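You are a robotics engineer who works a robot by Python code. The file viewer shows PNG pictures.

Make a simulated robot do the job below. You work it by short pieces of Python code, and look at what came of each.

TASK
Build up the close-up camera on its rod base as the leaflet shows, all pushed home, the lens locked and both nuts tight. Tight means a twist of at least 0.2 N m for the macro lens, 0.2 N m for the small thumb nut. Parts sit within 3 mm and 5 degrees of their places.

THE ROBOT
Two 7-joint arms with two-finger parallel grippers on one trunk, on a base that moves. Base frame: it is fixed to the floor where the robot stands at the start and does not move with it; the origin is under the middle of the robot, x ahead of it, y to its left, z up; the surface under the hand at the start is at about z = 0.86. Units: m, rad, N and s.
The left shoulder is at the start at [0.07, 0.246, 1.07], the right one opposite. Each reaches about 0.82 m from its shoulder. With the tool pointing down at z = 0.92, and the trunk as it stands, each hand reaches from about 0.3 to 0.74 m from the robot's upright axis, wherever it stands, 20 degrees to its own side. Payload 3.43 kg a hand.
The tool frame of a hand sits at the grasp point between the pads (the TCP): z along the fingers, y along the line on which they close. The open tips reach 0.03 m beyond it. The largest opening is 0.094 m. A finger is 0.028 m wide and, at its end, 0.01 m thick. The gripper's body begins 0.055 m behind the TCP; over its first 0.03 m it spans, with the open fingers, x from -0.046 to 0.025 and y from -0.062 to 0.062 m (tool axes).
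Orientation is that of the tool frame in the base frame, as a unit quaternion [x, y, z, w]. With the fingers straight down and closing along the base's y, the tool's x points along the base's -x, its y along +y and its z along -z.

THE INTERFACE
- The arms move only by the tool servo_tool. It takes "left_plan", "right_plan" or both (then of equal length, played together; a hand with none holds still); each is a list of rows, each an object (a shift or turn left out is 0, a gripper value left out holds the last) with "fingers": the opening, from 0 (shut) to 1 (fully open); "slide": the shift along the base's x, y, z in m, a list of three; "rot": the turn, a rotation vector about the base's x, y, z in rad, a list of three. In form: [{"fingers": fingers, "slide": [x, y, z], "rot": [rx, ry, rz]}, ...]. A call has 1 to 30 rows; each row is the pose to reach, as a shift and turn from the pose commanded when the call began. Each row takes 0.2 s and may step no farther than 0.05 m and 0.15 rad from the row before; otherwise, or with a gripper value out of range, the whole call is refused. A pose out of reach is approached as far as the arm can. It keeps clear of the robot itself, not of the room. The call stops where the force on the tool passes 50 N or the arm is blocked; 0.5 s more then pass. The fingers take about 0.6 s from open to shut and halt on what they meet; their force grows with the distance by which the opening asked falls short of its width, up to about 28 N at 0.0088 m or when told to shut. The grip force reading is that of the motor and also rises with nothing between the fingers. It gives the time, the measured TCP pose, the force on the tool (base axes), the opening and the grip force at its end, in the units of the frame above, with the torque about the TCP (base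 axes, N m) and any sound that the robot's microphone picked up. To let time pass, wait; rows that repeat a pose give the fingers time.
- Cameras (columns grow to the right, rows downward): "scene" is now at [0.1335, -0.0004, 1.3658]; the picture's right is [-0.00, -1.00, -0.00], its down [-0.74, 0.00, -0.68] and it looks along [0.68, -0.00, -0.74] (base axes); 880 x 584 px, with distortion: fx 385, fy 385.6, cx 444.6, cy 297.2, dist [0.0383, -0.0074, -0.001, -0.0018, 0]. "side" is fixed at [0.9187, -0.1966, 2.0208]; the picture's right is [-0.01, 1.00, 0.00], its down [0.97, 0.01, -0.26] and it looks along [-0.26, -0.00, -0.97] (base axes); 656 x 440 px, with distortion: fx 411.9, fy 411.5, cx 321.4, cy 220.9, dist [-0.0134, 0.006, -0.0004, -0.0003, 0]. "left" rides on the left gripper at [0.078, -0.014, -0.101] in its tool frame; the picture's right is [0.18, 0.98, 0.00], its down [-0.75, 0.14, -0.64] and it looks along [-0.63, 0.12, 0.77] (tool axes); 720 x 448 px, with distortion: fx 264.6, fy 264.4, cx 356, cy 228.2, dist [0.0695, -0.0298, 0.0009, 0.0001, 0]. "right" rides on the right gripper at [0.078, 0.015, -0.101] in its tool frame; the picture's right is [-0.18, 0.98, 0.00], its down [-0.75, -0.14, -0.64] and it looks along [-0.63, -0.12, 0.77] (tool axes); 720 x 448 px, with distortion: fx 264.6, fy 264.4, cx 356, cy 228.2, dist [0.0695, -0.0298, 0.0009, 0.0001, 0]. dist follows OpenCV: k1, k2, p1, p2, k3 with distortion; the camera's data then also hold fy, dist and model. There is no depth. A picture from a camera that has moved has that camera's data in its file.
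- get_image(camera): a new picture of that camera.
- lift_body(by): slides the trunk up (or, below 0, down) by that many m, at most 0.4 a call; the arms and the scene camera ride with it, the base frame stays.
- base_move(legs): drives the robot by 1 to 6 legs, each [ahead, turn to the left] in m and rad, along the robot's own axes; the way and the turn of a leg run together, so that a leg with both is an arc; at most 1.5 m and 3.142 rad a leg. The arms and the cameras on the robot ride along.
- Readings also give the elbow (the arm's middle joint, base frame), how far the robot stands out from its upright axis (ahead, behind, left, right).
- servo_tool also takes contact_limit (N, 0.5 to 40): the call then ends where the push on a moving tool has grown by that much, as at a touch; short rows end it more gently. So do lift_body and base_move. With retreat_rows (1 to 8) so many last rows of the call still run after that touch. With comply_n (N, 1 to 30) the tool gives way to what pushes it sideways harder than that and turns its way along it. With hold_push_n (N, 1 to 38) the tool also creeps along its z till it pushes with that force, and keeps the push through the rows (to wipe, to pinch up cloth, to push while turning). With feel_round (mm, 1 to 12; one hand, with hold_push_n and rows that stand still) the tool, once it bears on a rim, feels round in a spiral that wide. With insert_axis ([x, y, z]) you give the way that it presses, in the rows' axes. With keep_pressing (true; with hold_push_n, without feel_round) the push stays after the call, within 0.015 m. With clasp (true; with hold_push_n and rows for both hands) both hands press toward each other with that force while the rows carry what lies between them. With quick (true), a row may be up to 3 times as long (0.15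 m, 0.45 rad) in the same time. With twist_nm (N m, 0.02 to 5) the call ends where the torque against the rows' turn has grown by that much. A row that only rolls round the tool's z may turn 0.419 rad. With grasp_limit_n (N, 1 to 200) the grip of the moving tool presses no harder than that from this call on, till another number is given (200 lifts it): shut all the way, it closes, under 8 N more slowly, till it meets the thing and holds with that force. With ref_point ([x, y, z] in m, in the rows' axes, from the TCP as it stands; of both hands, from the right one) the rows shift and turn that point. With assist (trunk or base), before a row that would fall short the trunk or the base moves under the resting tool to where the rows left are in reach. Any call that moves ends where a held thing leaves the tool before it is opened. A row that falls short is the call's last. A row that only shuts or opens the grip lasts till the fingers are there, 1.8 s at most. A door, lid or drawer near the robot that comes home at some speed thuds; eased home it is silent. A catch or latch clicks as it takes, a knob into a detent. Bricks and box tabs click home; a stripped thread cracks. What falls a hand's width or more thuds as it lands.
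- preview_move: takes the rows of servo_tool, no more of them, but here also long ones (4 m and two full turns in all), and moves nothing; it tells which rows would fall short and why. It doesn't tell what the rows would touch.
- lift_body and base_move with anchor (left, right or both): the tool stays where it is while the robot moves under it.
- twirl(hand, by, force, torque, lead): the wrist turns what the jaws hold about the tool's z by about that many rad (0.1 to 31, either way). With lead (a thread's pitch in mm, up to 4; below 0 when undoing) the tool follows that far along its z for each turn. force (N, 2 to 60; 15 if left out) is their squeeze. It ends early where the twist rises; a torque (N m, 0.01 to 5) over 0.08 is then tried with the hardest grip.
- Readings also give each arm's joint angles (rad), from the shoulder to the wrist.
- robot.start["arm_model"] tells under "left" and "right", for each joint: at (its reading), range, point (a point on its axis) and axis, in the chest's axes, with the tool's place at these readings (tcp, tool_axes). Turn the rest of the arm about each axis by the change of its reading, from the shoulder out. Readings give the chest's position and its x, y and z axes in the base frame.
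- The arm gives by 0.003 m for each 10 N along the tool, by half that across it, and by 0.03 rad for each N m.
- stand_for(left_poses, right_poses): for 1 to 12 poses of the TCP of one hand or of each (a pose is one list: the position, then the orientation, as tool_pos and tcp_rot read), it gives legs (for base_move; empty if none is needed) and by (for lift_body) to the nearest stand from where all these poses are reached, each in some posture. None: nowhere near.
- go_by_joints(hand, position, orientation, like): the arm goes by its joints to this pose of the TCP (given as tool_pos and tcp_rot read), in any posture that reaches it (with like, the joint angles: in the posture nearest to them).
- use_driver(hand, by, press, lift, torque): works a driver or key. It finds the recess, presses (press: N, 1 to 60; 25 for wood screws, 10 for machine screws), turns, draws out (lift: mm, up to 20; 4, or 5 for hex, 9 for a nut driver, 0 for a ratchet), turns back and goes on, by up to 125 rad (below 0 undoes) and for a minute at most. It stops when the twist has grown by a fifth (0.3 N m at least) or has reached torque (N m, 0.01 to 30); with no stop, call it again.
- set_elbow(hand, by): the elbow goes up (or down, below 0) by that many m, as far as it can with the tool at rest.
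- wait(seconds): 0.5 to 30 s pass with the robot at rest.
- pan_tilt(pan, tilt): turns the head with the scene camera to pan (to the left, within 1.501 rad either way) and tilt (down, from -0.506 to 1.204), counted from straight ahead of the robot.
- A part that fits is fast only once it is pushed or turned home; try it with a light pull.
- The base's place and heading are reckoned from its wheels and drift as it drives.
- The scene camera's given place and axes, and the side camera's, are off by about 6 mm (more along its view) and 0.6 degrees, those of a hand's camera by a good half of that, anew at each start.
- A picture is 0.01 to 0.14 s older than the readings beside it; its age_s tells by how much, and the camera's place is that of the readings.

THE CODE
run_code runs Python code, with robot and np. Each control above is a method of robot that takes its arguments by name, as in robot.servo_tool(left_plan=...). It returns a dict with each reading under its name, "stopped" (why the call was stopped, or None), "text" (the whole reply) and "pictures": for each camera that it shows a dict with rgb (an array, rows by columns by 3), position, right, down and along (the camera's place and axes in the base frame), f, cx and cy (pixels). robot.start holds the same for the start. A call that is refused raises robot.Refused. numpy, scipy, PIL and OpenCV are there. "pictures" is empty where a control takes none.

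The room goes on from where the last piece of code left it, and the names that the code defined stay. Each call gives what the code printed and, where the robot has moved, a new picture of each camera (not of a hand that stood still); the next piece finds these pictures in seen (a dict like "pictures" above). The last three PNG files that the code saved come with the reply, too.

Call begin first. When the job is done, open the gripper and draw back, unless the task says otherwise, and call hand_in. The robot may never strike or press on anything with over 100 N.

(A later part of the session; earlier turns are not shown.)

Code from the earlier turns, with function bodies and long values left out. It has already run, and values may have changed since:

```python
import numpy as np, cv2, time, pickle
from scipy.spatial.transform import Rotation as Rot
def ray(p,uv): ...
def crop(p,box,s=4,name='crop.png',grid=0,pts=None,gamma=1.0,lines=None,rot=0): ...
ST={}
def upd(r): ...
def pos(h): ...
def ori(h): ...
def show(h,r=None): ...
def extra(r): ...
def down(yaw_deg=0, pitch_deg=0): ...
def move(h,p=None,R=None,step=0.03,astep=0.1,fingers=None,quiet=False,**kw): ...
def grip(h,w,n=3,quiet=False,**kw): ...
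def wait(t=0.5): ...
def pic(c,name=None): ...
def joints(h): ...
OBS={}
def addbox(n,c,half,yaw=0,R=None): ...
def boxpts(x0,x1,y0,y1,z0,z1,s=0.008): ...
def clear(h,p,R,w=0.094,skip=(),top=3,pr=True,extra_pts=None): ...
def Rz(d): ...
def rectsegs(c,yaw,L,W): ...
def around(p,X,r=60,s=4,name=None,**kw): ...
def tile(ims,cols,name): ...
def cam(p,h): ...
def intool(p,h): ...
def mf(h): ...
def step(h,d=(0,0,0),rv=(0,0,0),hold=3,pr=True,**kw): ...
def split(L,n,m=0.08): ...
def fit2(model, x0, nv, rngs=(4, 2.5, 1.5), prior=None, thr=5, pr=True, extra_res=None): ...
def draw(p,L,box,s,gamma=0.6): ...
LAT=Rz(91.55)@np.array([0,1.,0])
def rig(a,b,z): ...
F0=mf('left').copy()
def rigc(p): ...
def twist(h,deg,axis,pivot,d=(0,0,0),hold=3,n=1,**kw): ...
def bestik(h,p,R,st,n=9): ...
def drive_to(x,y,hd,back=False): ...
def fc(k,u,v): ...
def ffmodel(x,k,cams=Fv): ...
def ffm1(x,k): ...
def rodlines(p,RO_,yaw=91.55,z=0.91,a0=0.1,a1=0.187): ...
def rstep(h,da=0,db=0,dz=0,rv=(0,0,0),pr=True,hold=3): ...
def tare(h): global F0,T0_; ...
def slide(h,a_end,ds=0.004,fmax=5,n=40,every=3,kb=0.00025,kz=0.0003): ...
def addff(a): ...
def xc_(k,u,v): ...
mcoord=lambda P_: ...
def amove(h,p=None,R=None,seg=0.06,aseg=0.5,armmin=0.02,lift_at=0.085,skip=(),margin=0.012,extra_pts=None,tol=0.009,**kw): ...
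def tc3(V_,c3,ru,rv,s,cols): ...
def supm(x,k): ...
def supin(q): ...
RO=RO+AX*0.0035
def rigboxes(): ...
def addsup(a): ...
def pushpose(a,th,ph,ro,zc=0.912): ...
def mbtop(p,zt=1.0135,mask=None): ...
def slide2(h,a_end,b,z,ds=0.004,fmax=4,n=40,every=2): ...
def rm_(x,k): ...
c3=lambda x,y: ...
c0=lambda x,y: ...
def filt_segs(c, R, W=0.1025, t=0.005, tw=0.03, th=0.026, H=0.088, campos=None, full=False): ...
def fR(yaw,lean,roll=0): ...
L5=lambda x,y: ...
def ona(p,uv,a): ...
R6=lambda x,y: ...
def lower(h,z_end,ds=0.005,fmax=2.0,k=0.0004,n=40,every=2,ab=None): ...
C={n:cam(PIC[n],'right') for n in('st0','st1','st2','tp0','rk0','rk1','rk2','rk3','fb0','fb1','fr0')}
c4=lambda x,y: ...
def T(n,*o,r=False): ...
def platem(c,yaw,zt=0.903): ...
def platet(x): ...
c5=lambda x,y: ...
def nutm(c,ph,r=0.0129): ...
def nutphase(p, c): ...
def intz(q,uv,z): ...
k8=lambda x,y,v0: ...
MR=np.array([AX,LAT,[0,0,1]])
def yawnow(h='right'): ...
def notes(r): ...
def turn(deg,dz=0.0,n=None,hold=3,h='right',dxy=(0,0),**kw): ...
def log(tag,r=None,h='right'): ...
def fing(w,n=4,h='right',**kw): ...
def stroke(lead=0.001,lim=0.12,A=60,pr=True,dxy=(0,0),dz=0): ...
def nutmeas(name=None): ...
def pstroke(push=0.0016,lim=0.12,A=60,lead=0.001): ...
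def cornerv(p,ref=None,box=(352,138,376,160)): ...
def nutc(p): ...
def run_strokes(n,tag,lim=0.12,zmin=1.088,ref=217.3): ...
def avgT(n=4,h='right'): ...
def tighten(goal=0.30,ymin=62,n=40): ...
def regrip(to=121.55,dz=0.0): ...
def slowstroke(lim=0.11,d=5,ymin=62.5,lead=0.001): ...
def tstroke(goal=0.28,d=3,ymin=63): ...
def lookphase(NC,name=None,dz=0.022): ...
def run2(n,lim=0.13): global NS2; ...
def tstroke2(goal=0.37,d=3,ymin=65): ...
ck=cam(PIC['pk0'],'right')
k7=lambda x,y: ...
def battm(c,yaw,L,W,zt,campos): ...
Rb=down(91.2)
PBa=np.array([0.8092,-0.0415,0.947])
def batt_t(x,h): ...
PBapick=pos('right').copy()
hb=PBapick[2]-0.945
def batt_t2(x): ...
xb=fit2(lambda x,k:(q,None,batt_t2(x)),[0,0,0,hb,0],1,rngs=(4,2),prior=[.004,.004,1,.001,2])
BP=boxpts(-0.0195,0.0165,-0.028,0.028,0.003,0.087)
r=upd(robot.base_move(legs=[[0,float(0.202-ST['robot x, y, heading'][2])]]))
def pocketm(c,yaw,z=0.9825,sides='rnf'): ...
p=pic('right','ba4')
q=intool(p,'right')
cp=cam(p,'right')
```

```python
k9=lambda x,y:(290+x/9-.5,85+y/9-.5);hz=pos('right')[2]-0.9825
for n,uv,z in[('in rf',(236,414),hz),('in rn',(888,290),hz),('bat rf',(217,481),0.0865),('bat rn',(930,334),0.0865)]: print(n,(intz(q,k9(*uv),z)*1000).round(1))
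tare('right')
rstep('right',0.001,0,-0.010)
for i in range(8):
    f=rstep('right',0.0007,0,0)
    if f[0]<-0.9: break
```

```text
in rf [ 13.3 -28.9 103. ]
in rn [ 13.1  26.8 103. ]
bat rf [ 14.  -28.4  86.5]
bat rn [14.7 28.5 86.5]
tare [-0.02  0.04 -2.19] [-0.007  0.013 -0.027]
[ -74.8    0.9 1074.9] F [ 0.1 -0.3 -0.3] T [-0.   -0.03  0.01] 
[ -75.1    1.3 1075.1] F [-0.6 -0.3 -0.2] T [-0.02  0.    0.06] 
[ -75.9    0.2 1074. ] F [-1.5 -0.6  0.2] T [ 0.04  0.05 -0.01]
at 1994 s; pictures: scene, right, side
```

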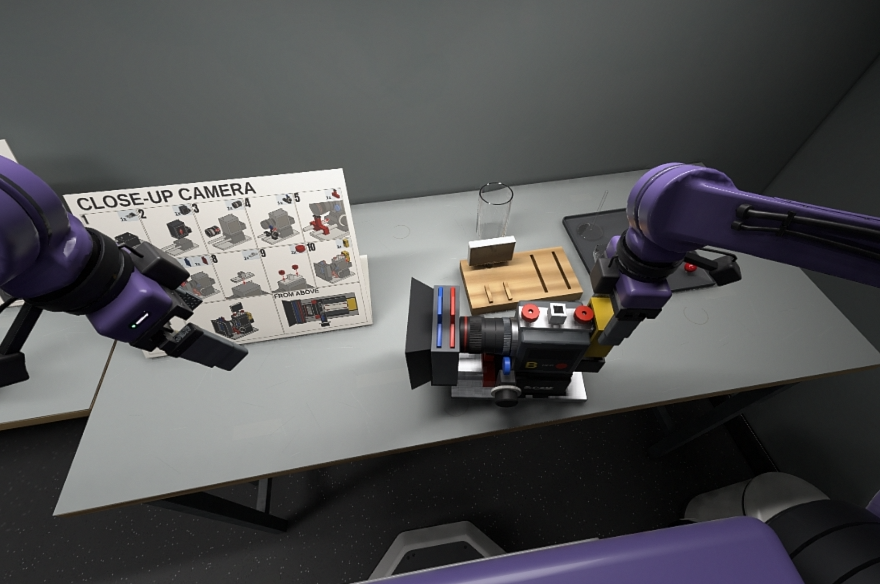

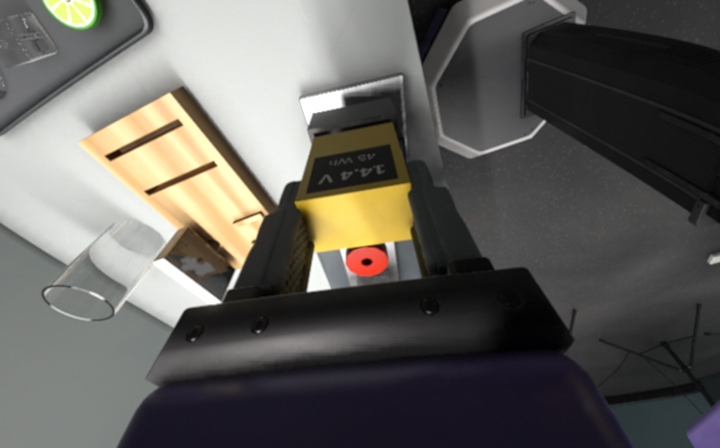

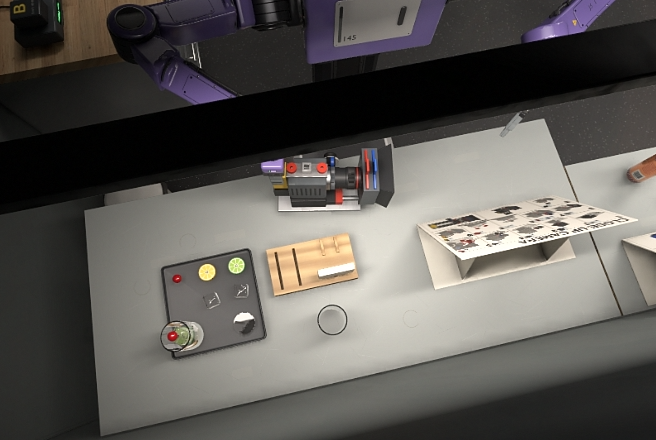

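```python
rstep('right',-0.0005,-0.0008,0)
for i in range(12):
    f=rstep('right',0,0,-0.001)
    if f[2]>2.0: break
p=pic('right','ba5');crop(p,(290,85,420,165),9,'a.png',gamma=0.45)
around(pic('scene'),rig(-0.07,0,1.0),(45,45),10,'b.png',gamma=0.5)
```

```text
[ -74.     1.  1075.5] F [-1.1  0.1 -0.1] T [-0.03  0.02  0.08] 
[ -76.     1.  1074.2] F [ 0.1 -0.2 -0.2] T [0.02 0.01 0.02] 
[ -76.3    0.4 1072.5] F [ 0.2 -0.3 -0.2] T [-0.01 -0.03  0.04] 
[ -74.8    0.  1071.7] F [-0.3  0.3 -0.1] T [-0.01  0.    0.01] 
[ -75.9   -0.9 1071. ] F [-0.9  0.1 -0.2] T [-0.02  0.   -0.02] 
[ -74.6   -1.  1069.2] F [ 0.1 -0.1 -0.1] T [-0.01 -0.01  0.03] 
[ -73.8    0.2 1068.9] F [-1.7  0.2  0.3] T [-0.01  0.05  0.02] 
[ -73.8    0.2 1068.9] F [-1.9 -0.1  0.2] T [-0.01 -0.01 -0.01] 
[ -76.3   -0.4 1067.5] F [-0.2 -0.  -0.4] T [-0.04  0.02  0.05] 
[ -75.8   -0.4 1066.1] F [-0.1  0.1 -0.3] T [-0.01  0.    0.04] 
[ -74.3   -0.6 1065.9] F [-1.   0.1  1.4] T [ 0.   -0.07 -0.  ] 
[ -74.3   -0.6 1065.6] F [-0.6  0.3  4.2] T [-0.03 -0.1  -0.02]
at 2005 s; pictures: scene, right, side, a.png, b.png
```

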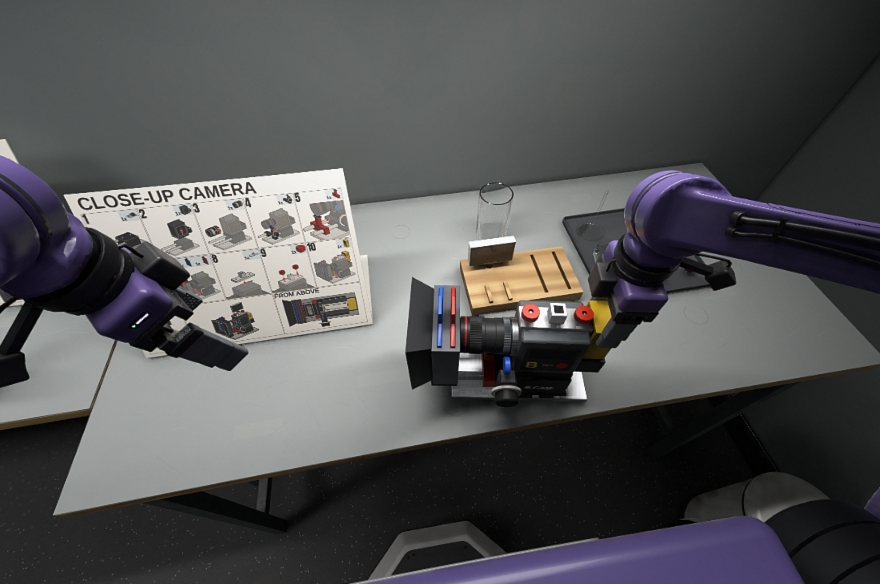

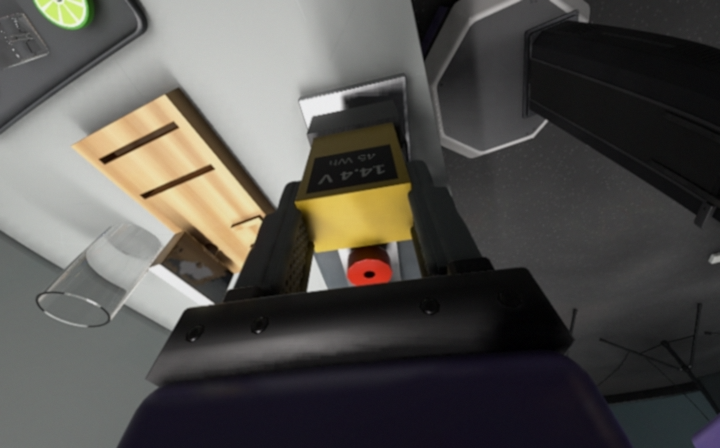

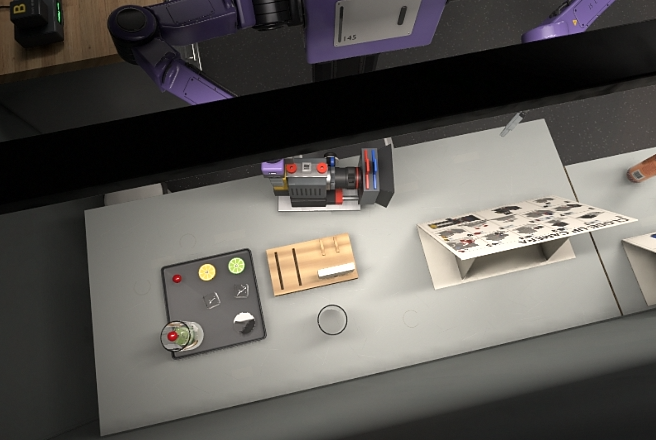

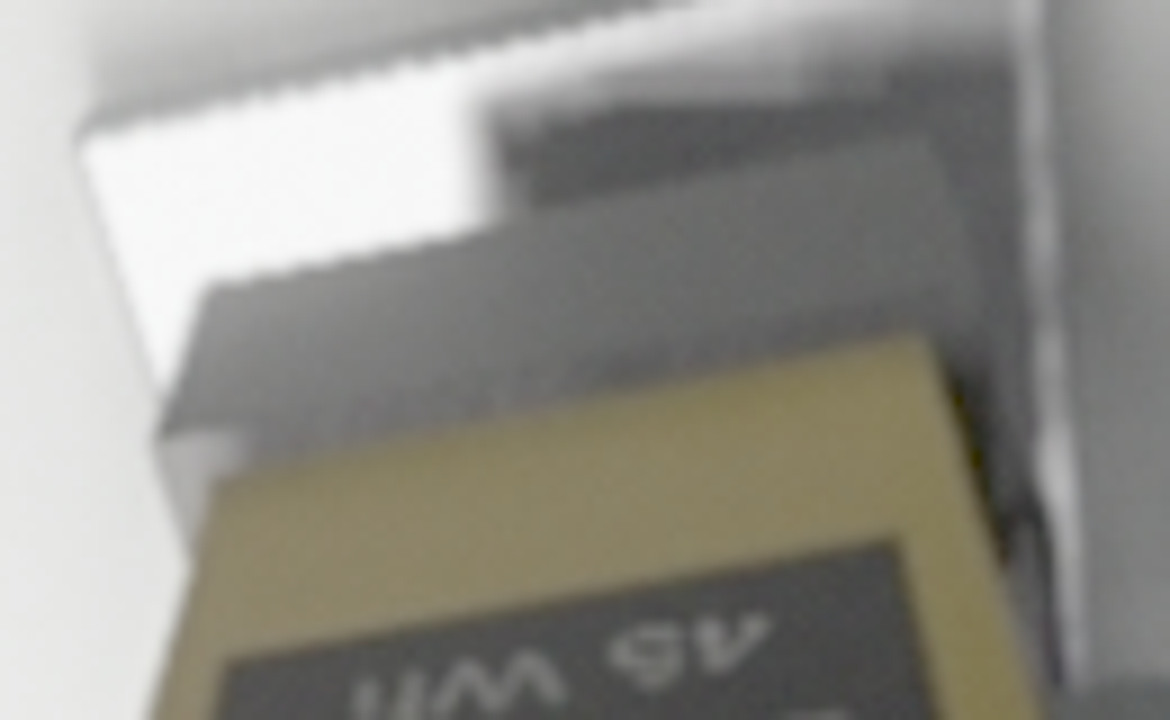

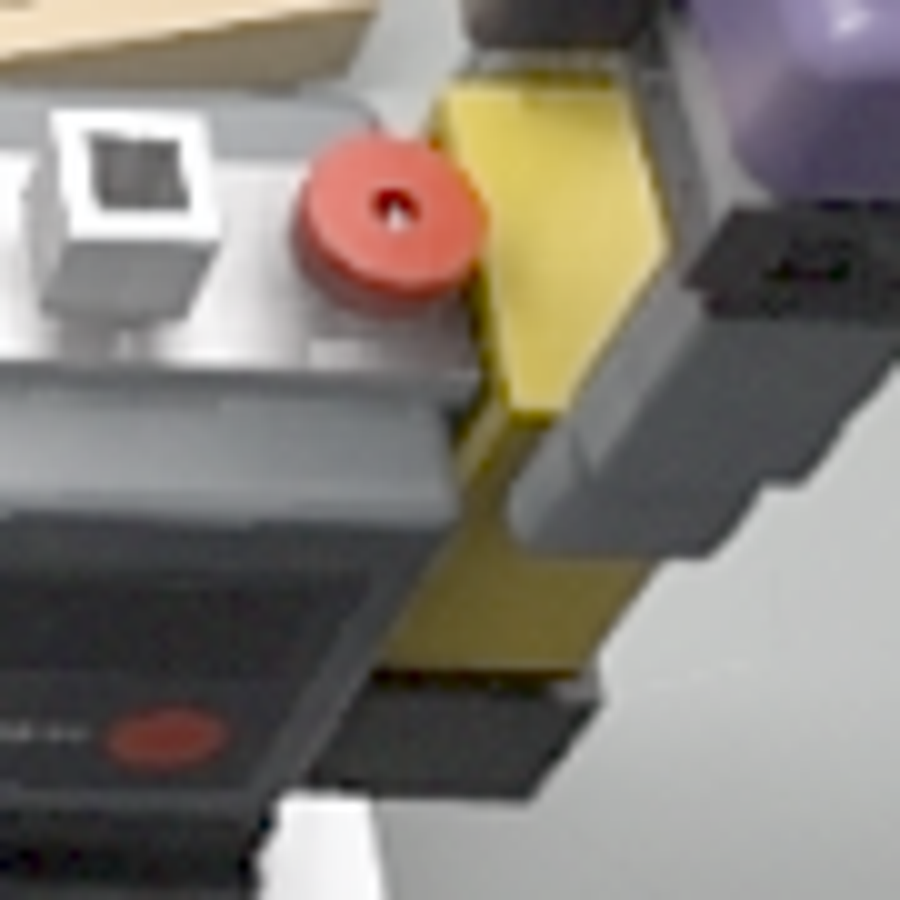

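```python
for i in range(5):
    f=rstep('right',-0.0005,0,0);t=MR@(avgT(3));print('   T',t.round(3))
    if f[2]<1.0: break
    if t[1]>0.02: break
```

```text
[ -74.3   -0.6 1065.6] F [-0.3 -0.4  4.8] T [-0.06 -0.17 -0.04] 
   T [-0.028 -0.163 -0.043]
[ -74.3   -0.7 1065.5] F [ 1.4 -0.2  2.3] T [-0.03 -0.23 -0.02] 
   T [-0.002 -0.203 -0.027]
[ -74.3   -0.7 1065.5] F [2.2 0.1 2.1] T [ 0.03 -0.2   0.02] 
   T [-0.003 -0.217  0.   ]
[ -74.6   -0.7 1065.5] F [ 3.9 -0.   2.3] T [-0.01 -0.29 -0.04] 
   T [ 0.015 -0.307  0.01 ]
[ -74.8   -0.5 1065.7] F [ 4.3 -0.9  1.9] T [-0.08 -0.31 -0.05] 
   T [-0.039 -0.346 -0.033]
at 2014 s; pictures: scene, side
```

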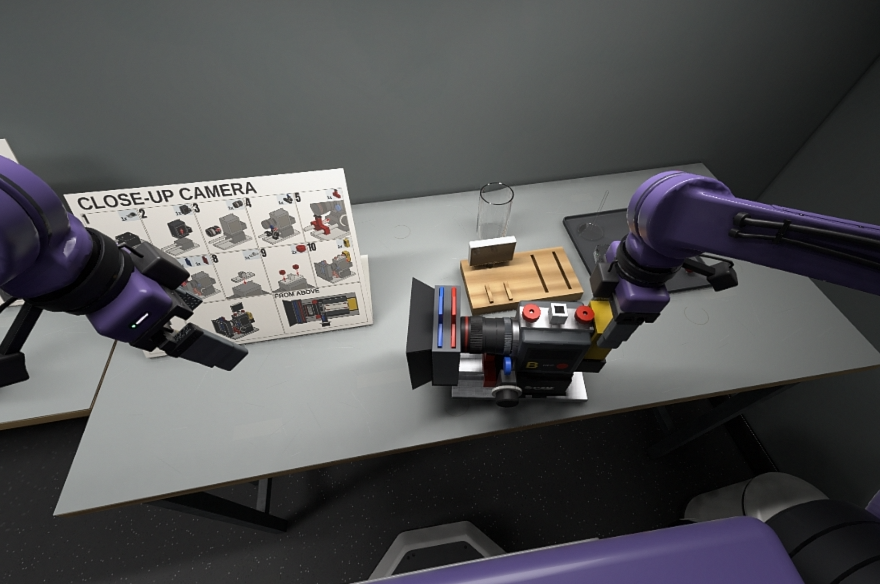

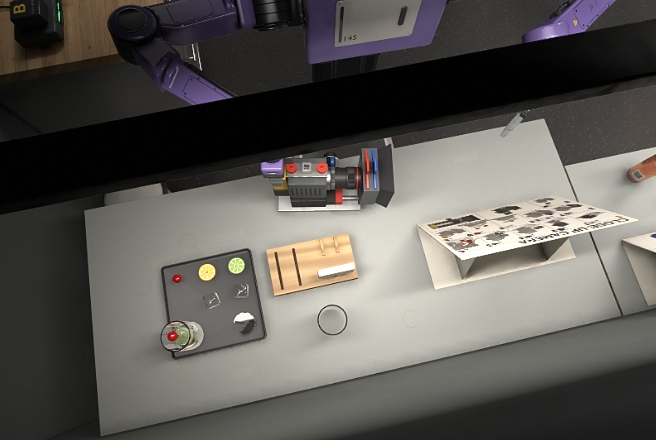

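```python
rstep('right',0.0018,0,0.0008)
piv=pos('right')+[0,0,-0.016]
r,T_,L=twist('right',-1.0,LAT,piv);log('tilt',r);print(ori('right').as_matrix()[:,2]@MR.T)
for i in range(8):
    f=rstep('right',0,0,-0.001)
    if f[2]>3.0: break
```

```text
[ -74.3   -0.5 1065.6] F [ 1.1 -0.2  2.1] T [-0.02 -0.18 -0.  ] 
tilt yaw 90.8 [ -74.5   -0.8 1065.7] F [ 0.   0.3 -0.3] T [-0.03  0.    0.03] 0.0557 28.2
[ 0.0171  0.0081 -0.9998]
[ -75.3   -0.3 1063.1] F [0.4 0.5 0.2] T [-0.02 -0.04  0.04] 
[ -74.4    0.2 1062.9] F [ 0.1 -0.2 -0.1] T [-0.03 -0.07  0.03] 
[ -76.4   -0.4 1061.3] F [0.5 0.4 0.3] T [ 0.01 -0.04  0.03] 
[ -75.4    1.  1061.6] F [0.1 0.3 0.5] T [ 0.02 -0.04  0.01] 
[ -76.    -0.2 1059.4] F [1.9 0.9 0.8] T [ 0.04 -0.1  -0.03] 
[ -75.2    0.5 1060. ] F [0.8 0.2 0.4] T [ 0.02 -0.09  0.01] 
[ -74.9   -0.4 1057.2] F [0.4 0.7 0.1] T [ 0.05 -0.03 -0.01] 
[ -73.9    0.3 1055.6] F [ 1.1 -0.1  0.2] T [ 0.01 -0.11 -0.02]
at 2023 s; pictures: scene, right, side
```

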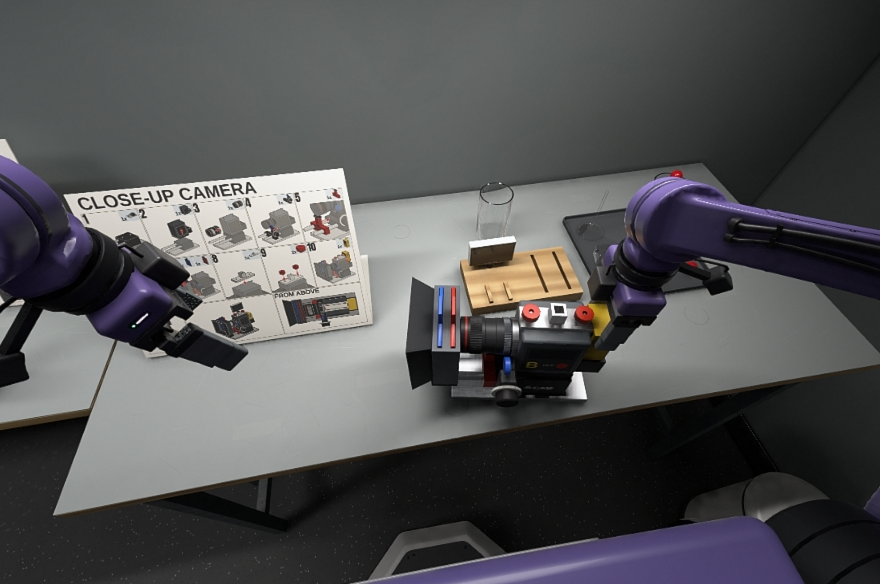

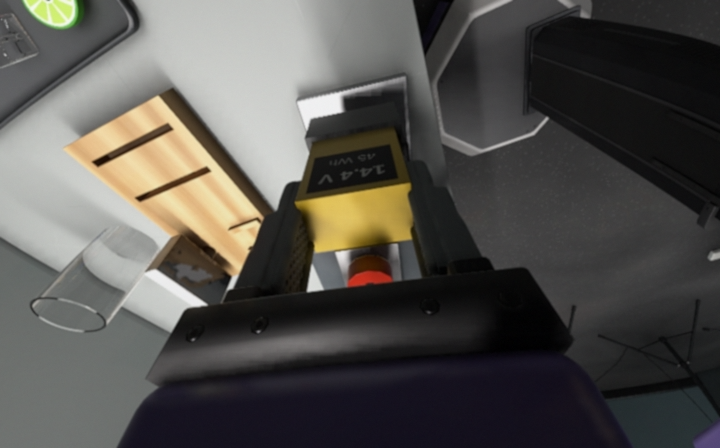

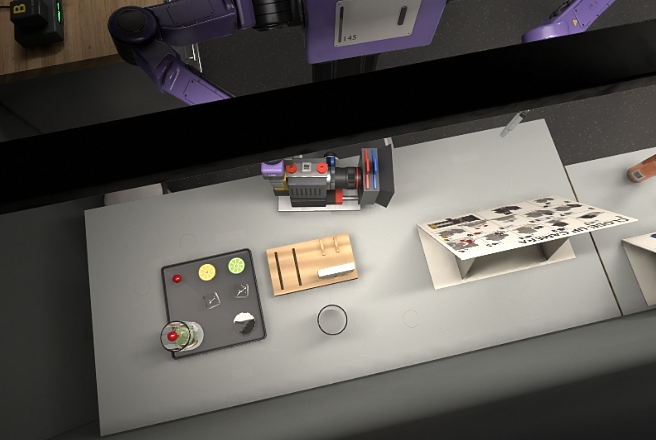

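```python
f,hit=lower('right',1.043,ds=0.002,fmax=3.5,every=1)
if not hit:
    r,T_,L=twist('right',0.7,LAT,pos('right')+[0,0,-0.062]);log('untilt',r)
    f,hit=lower('right',1.024,ds=0.0012,fmax=5,every=1)
around(pic('scene'),rig(-0.07,0,1.0),(45,45),10,'b.png',gamma=0.5)
```

```text
[ -75.6   -1.4 1056. ] F [0.4 0.  1.3] T [-0.05 -0.13 -0.01] 
[ -73.9    0.4 1053.5] F [1.3 0.4 3.1] T [-0.02 -0.17  0.03] 
[ -75.1    0.1 1050.9] F [0.4 0.  3.6] T [ 0.   -0.14  0.02] 
force [0.4 0.  3.6] [-0.0751  0.0001  1.0509]
at 2025 s; pictures: scene, right, side, b.png
```

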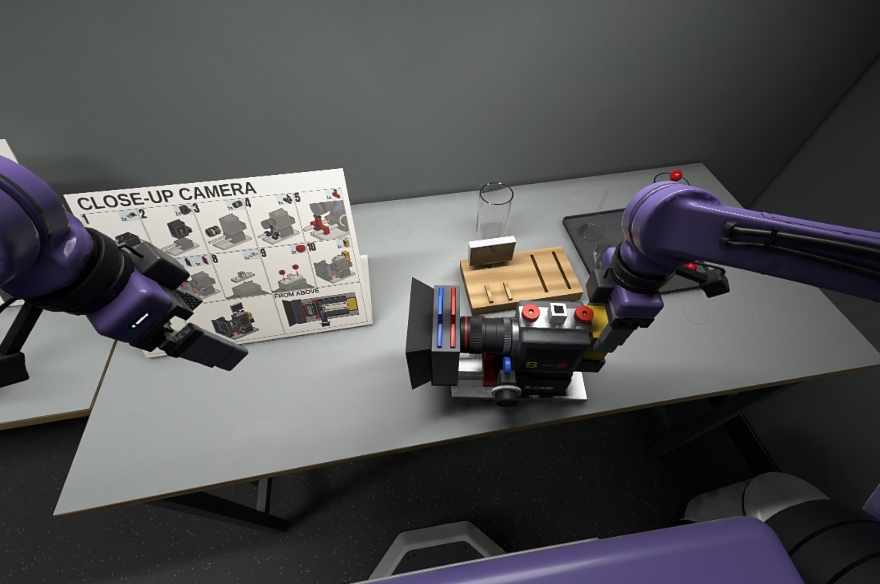

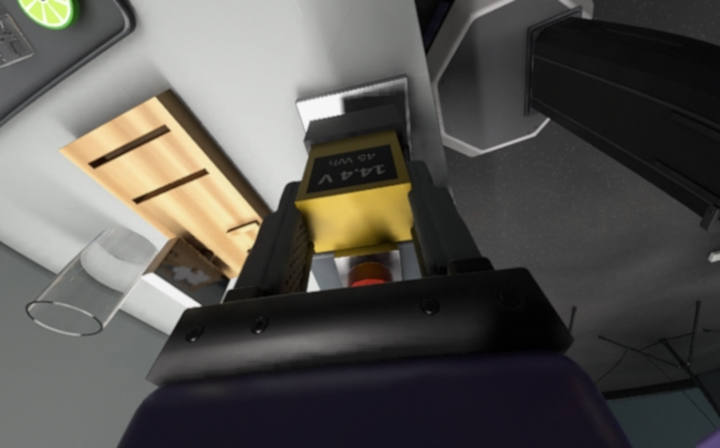

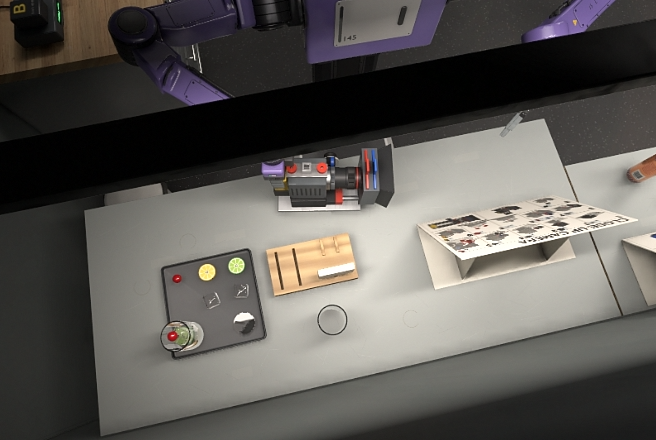

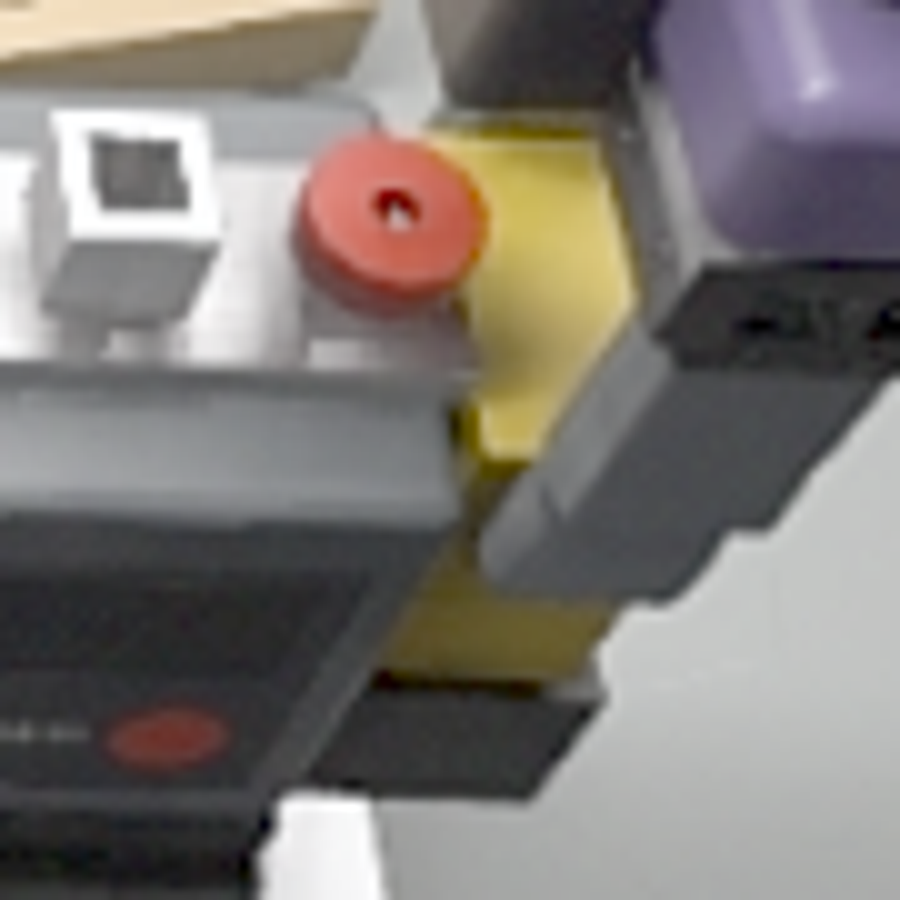

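```python
f,hit=lower('right',1.044,ds=0.0015,fmax=8,every=1)
if not hit:
    r,T_,L=twist('right',0.7,LAT,pos('right')+[0,0,-0.062]);log('untilt',r)
    f,hit=lower('right',1.024,ds=0.0012,fmax=6,every=1)
around(pic('scene'),rig(-0.07,0,1.0),(45,45),10,'b.png',gamma=0.5)
```

```text
[ -74.5    0.5 1050. ] F [-0.2  0.3  3.4] T [ 0.03 -0.09  0.03] 
[ -74.5   -0.6 1048.4] F [0.1 0.1 3.6] T [ 0.03 -0.05  0.02] 
[ -75.2    0.  1046.9] F [-0.7  0.   5.1] T [-0.02 -0.01  0.03] 
[ -75.4    0.1 1046.6] F [ 0.5 -0.1  6.4] T [ 0.01 -0.06  0.04] 
[ -74.2    0.6 1045.5] F [-0.9  0.   8.4] T [-0.02  0.03  0.01] 
force [-0.9  0.   8.4] [-0.0742  0.0006  1.0455]
at 2028 s; pictures: scene, right, side, b.png
```

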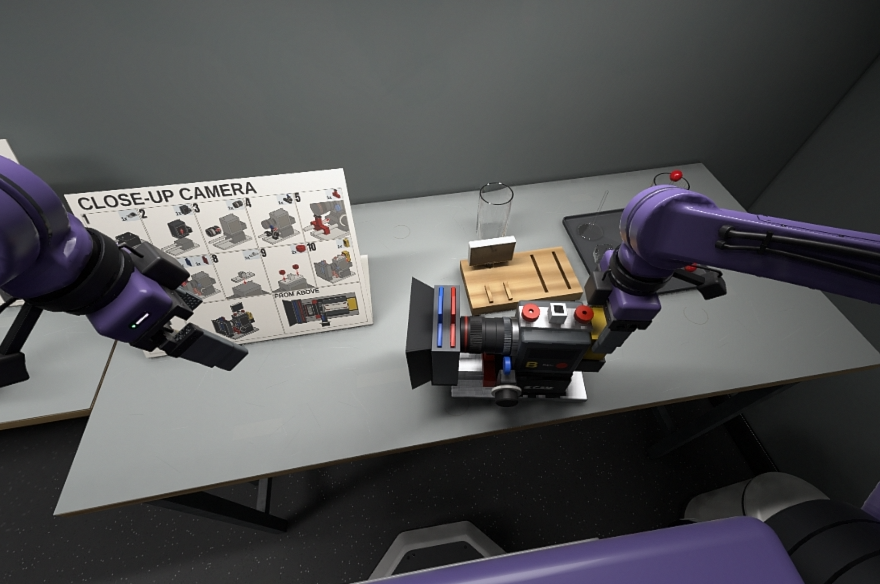

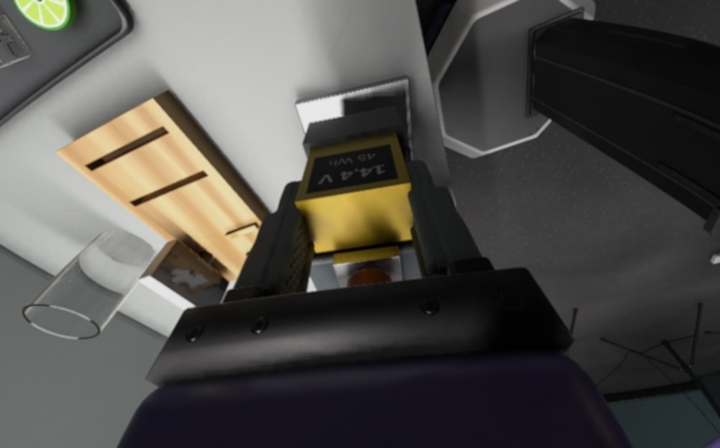

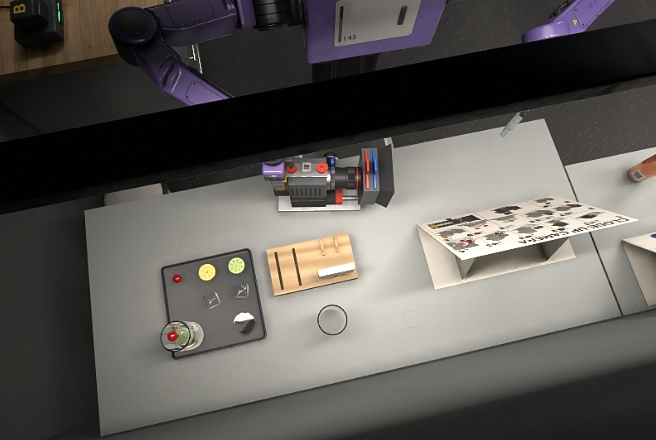

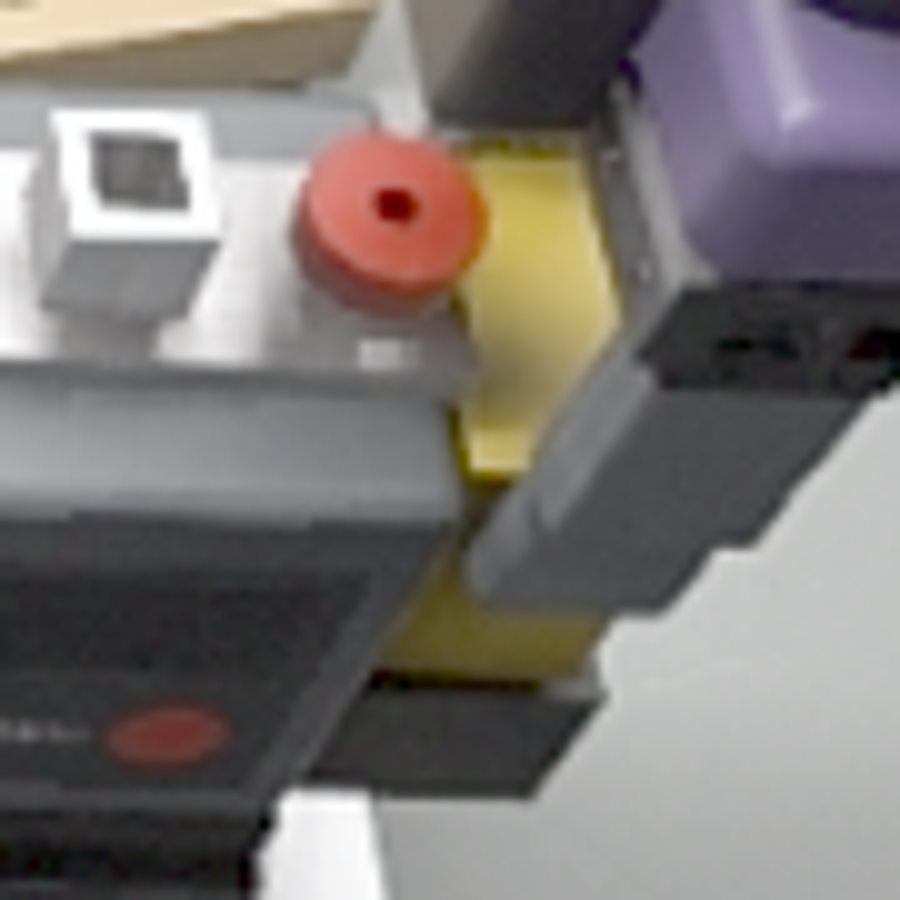

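```python
piv=np.array([*pos('right')[:2],0.972])
for k in range(3):
    r,T_,L=twist('right',0.33,LAT,piv);f,t=log('untilt',r)
    if f[0]<-2.5: break
print(ori('right').as_matrix()[:,2]@MR.T)
for i in range(4):
    f=rstep('right',np.clip(0.0003*f[0],-.0005,.0005),0,-0.001)
    if f[2]>10: break
```

```text
untilt yaw 90.8 [ -74.2    0.6 1045.5] F [-0.9 -0.1  9. ] T [ 0.01  0.05 -0.  ] 0.0557 27.6
untilt yaw 91.0 [ -74.6   -0.5 1047.4] F [-0.7  0.4  8.6] T [-0.    0.    0.03] 0.0557 27.5
untilt yaw 91.0 [ -74.6   -0.5 1047.4] F [-0.3  0.3  9.5] T [-0.02 -0.03 -0.  ] 0.0557 27.8
[ 0.0071  0.0013 -1.    ]
[ -74.6   -0.5 1047.4] F [0.1 0.2 9.2] T [-0.01  0.02  0.06] 
[ -74.4    0.7 1047. ] F [ 0.1  0.4 10.9] T [0.03 0.03 0.01]
at 2033 s; pictures: scene, side
```

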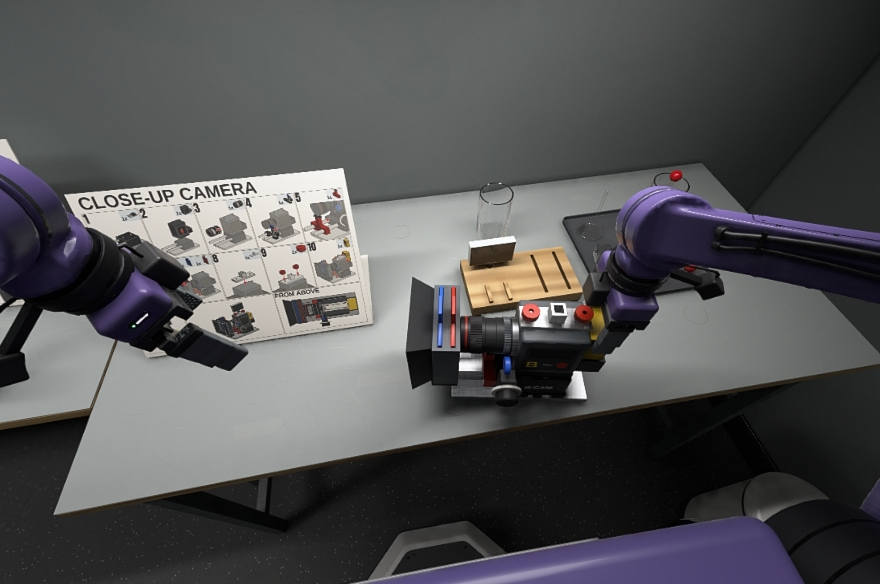

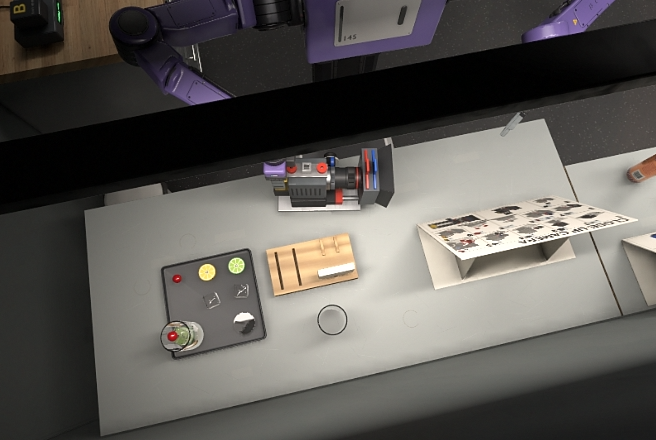

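```python
p=pic('right','ba6');cp=cam(p,'right');q=intool(p,'right')
crop(p,(280,90,440,290),6,'a.png',gamma=0.55,grid=10)
# pocket's outer bottom, floor edges
for n,c_,uv,a_ in[('outer rf bottom',ck,k7(335,295),-0.0935),('outer rn bottom',ck,k7(803,202),-0.0928),('floor front',ck,k7(640,571),-0.053),('floor front st1',C['st1'],(230+740/9-.5,521/9-.5),-0.052)]: print(n,(ona(c_,uv,a_)*1000).round(1))
def onb(p,uv,b):
    o,d=ray(p,uv);t=(b-(o-RO)@LAT)/(d@LAT);return rigc(o+t*d)
print('floor far st2',(onb(C['st2'],c4(640,415),-0.0287)*1000).round(1),'st1',(onb(C['st1'],(230+425/9-.5,330/9-.5),-0.0287)*1000).round(1))
print('floor rear st0',(ona(C['st0'],c4(232,370),-0.0878)*1000).round(1))
around(pic('scene'),rig(-0.07,0,1.0),(45,45),10,'b.png',gamma=0.5)
```

```text
outer rf bottom [-93.5 -30.  946. ]
outer rn bottom [-92.8  33.6 949. ]
floor front [-53.    5.  951.3]
floor front st1 [-52.    2.3 956.4]
floor far st2 [-70.2 -28.7 932. ] st1 [-69.6 -28.7 924.8]
floor rear st0 [-87.8   3.3 949.9]
at 2033 s; pictures: a.png, b.png
```

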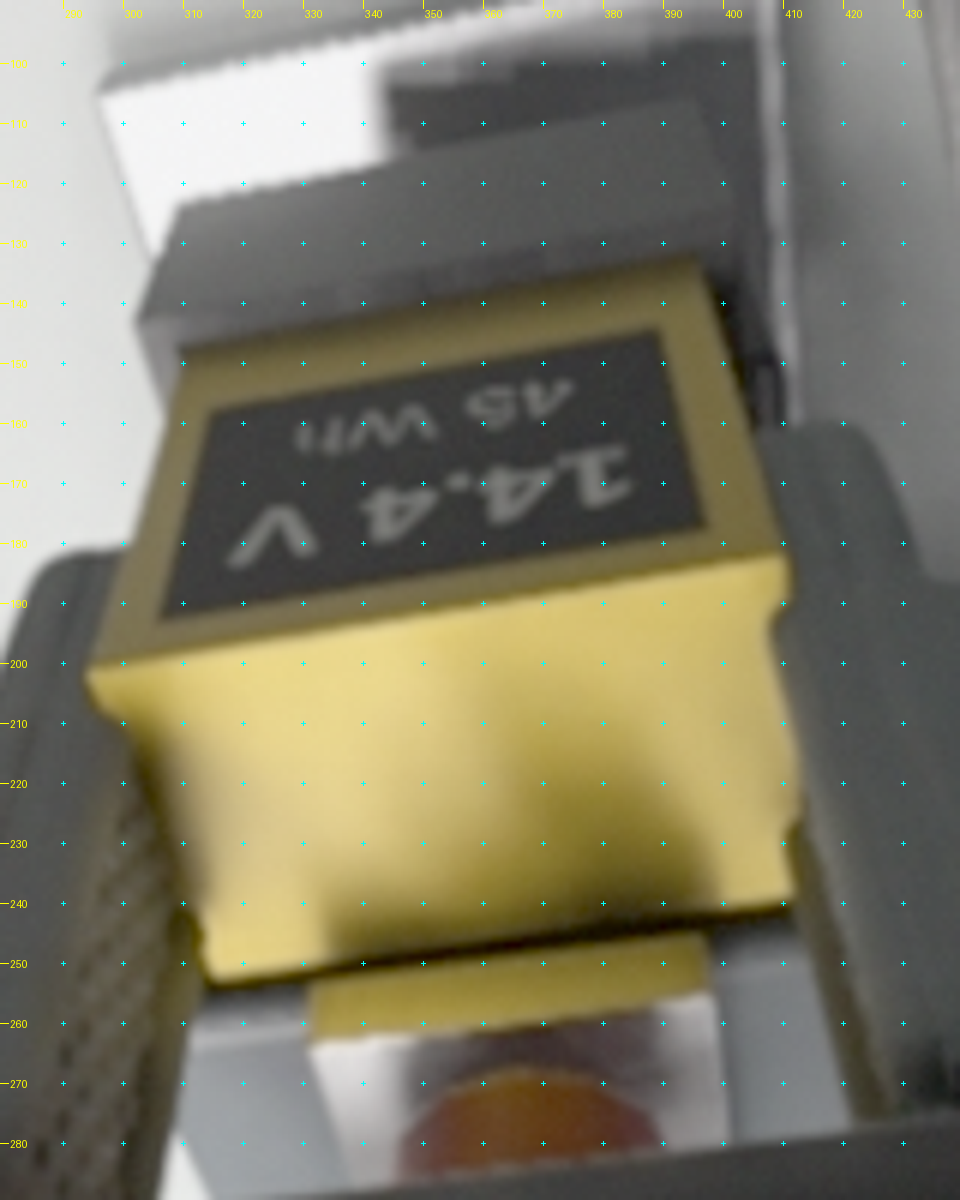

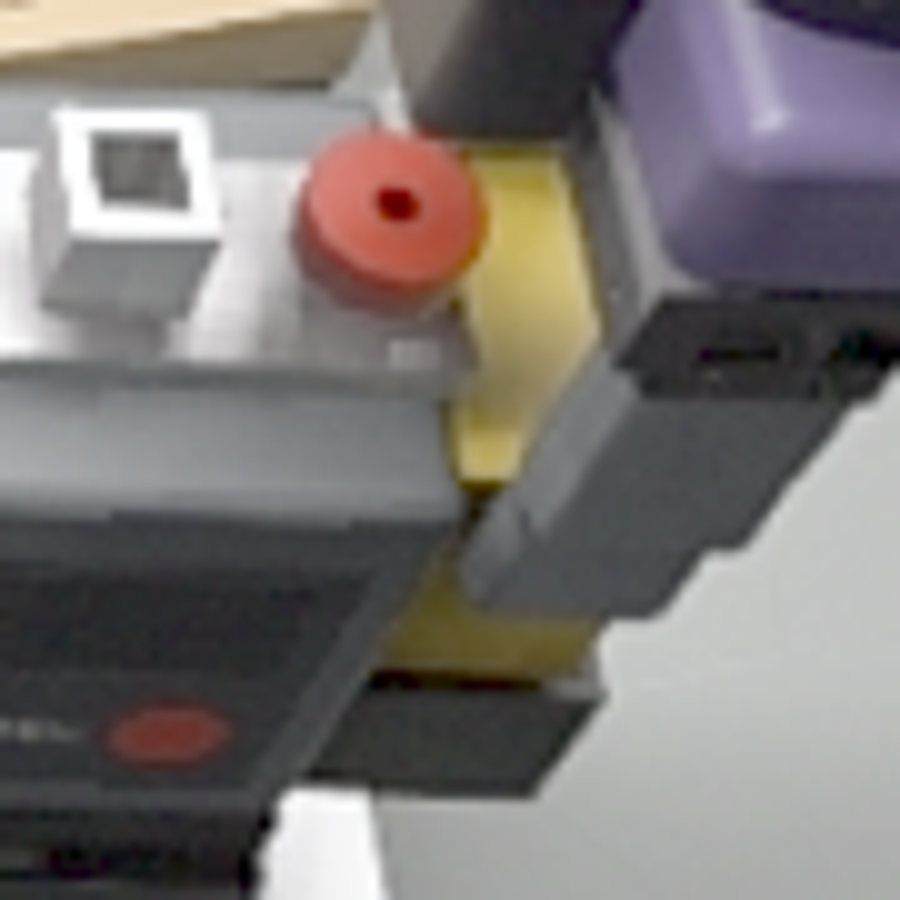

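```python
import inspect
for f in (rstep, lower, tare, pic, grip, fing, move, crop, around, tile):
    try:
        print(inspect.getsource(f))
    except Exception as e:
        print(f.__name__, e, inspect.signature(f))
print(pos('right'), rigc(pos('right')))
```

```text
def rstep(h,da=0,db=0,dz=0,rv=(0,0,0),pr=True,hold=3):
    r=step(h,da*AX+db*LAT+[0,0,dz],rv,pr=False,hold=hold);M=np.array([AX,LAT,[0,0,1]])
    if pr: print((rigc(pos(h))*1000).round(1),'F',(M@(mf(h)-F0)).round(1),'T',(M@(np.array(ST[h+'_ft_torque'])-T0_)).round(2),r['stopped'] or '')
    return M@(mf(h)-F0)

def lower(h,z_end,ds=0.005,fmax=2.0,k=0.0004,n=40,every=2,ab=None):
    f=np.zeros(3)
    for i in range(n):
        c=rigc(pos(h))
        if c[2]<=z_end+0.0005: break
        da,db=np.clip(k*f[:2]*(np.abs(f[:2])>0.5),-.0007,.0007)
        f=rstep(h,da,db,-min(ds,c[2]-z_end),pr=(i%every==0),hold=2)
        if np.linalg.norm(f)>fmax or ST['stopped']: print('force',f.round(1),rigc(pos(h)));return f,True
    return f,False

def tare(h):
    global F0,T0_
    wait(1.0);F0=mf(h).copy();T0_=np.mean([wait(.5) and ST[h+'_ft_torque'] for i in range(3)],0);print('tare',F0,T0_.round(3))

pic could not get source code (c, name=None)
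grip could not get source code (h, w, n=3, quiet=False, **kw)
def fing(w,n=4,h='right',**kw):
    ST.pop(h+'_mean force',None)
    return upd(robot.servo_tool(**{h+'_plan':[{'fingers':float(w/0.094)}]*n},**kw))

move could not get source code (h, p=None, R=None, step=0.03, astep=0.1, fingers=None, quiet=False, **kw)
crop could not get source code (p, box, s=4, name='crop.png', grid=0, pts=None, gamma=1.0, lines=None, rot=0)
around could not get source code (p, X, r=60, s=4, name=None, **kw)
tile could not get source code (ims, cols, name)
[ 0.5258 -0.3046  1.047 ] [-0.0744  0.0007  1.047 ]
at 2033 s; pictures: none, as the robot has not moved
```

```python
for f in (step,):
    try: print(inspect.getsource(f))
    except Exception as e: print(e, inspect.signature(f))
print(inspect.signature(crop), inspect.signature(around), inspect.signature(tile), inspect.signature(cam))
p=pic('right','r0'); s=pic('scene','s0'); d=pic('side','d0')
from PIL import Image
Image.fromarray(p['rgb']).resize((1440,896),Image.LANCZOS).save('r.png')
around(s,rig(-0.0745,0,1.0),r=70,s=6,name='s.png')
around(d,rig(-0.0745,0,1.0),r=70,s=6,name='d.png')
wait(1.0);print(mf('right')-F0, ST['right_opening'] if 'right_opening' in ST else [k for k in ST])
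```

```text
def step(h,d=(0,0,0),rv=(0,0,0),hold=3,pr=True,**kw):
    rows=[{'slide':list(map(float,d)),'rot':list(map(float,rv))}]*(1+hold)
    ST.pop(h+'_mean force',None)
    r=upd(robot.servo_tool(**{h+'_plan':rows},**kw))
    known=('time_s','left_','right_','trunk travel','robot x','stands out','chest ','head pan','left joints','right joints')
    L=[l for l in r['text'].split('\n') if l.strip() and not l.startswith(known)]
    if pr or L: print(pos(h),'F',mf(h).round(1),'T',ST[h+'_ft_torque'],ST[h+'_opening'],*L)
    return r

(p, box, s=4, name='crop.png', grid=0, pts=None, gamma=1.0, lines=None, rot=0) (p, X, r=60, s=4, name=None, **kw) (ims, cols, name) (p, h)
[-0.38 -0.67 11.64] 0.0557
at 2034 s; pictures: scene, side, r.png, s.png, d.png
```

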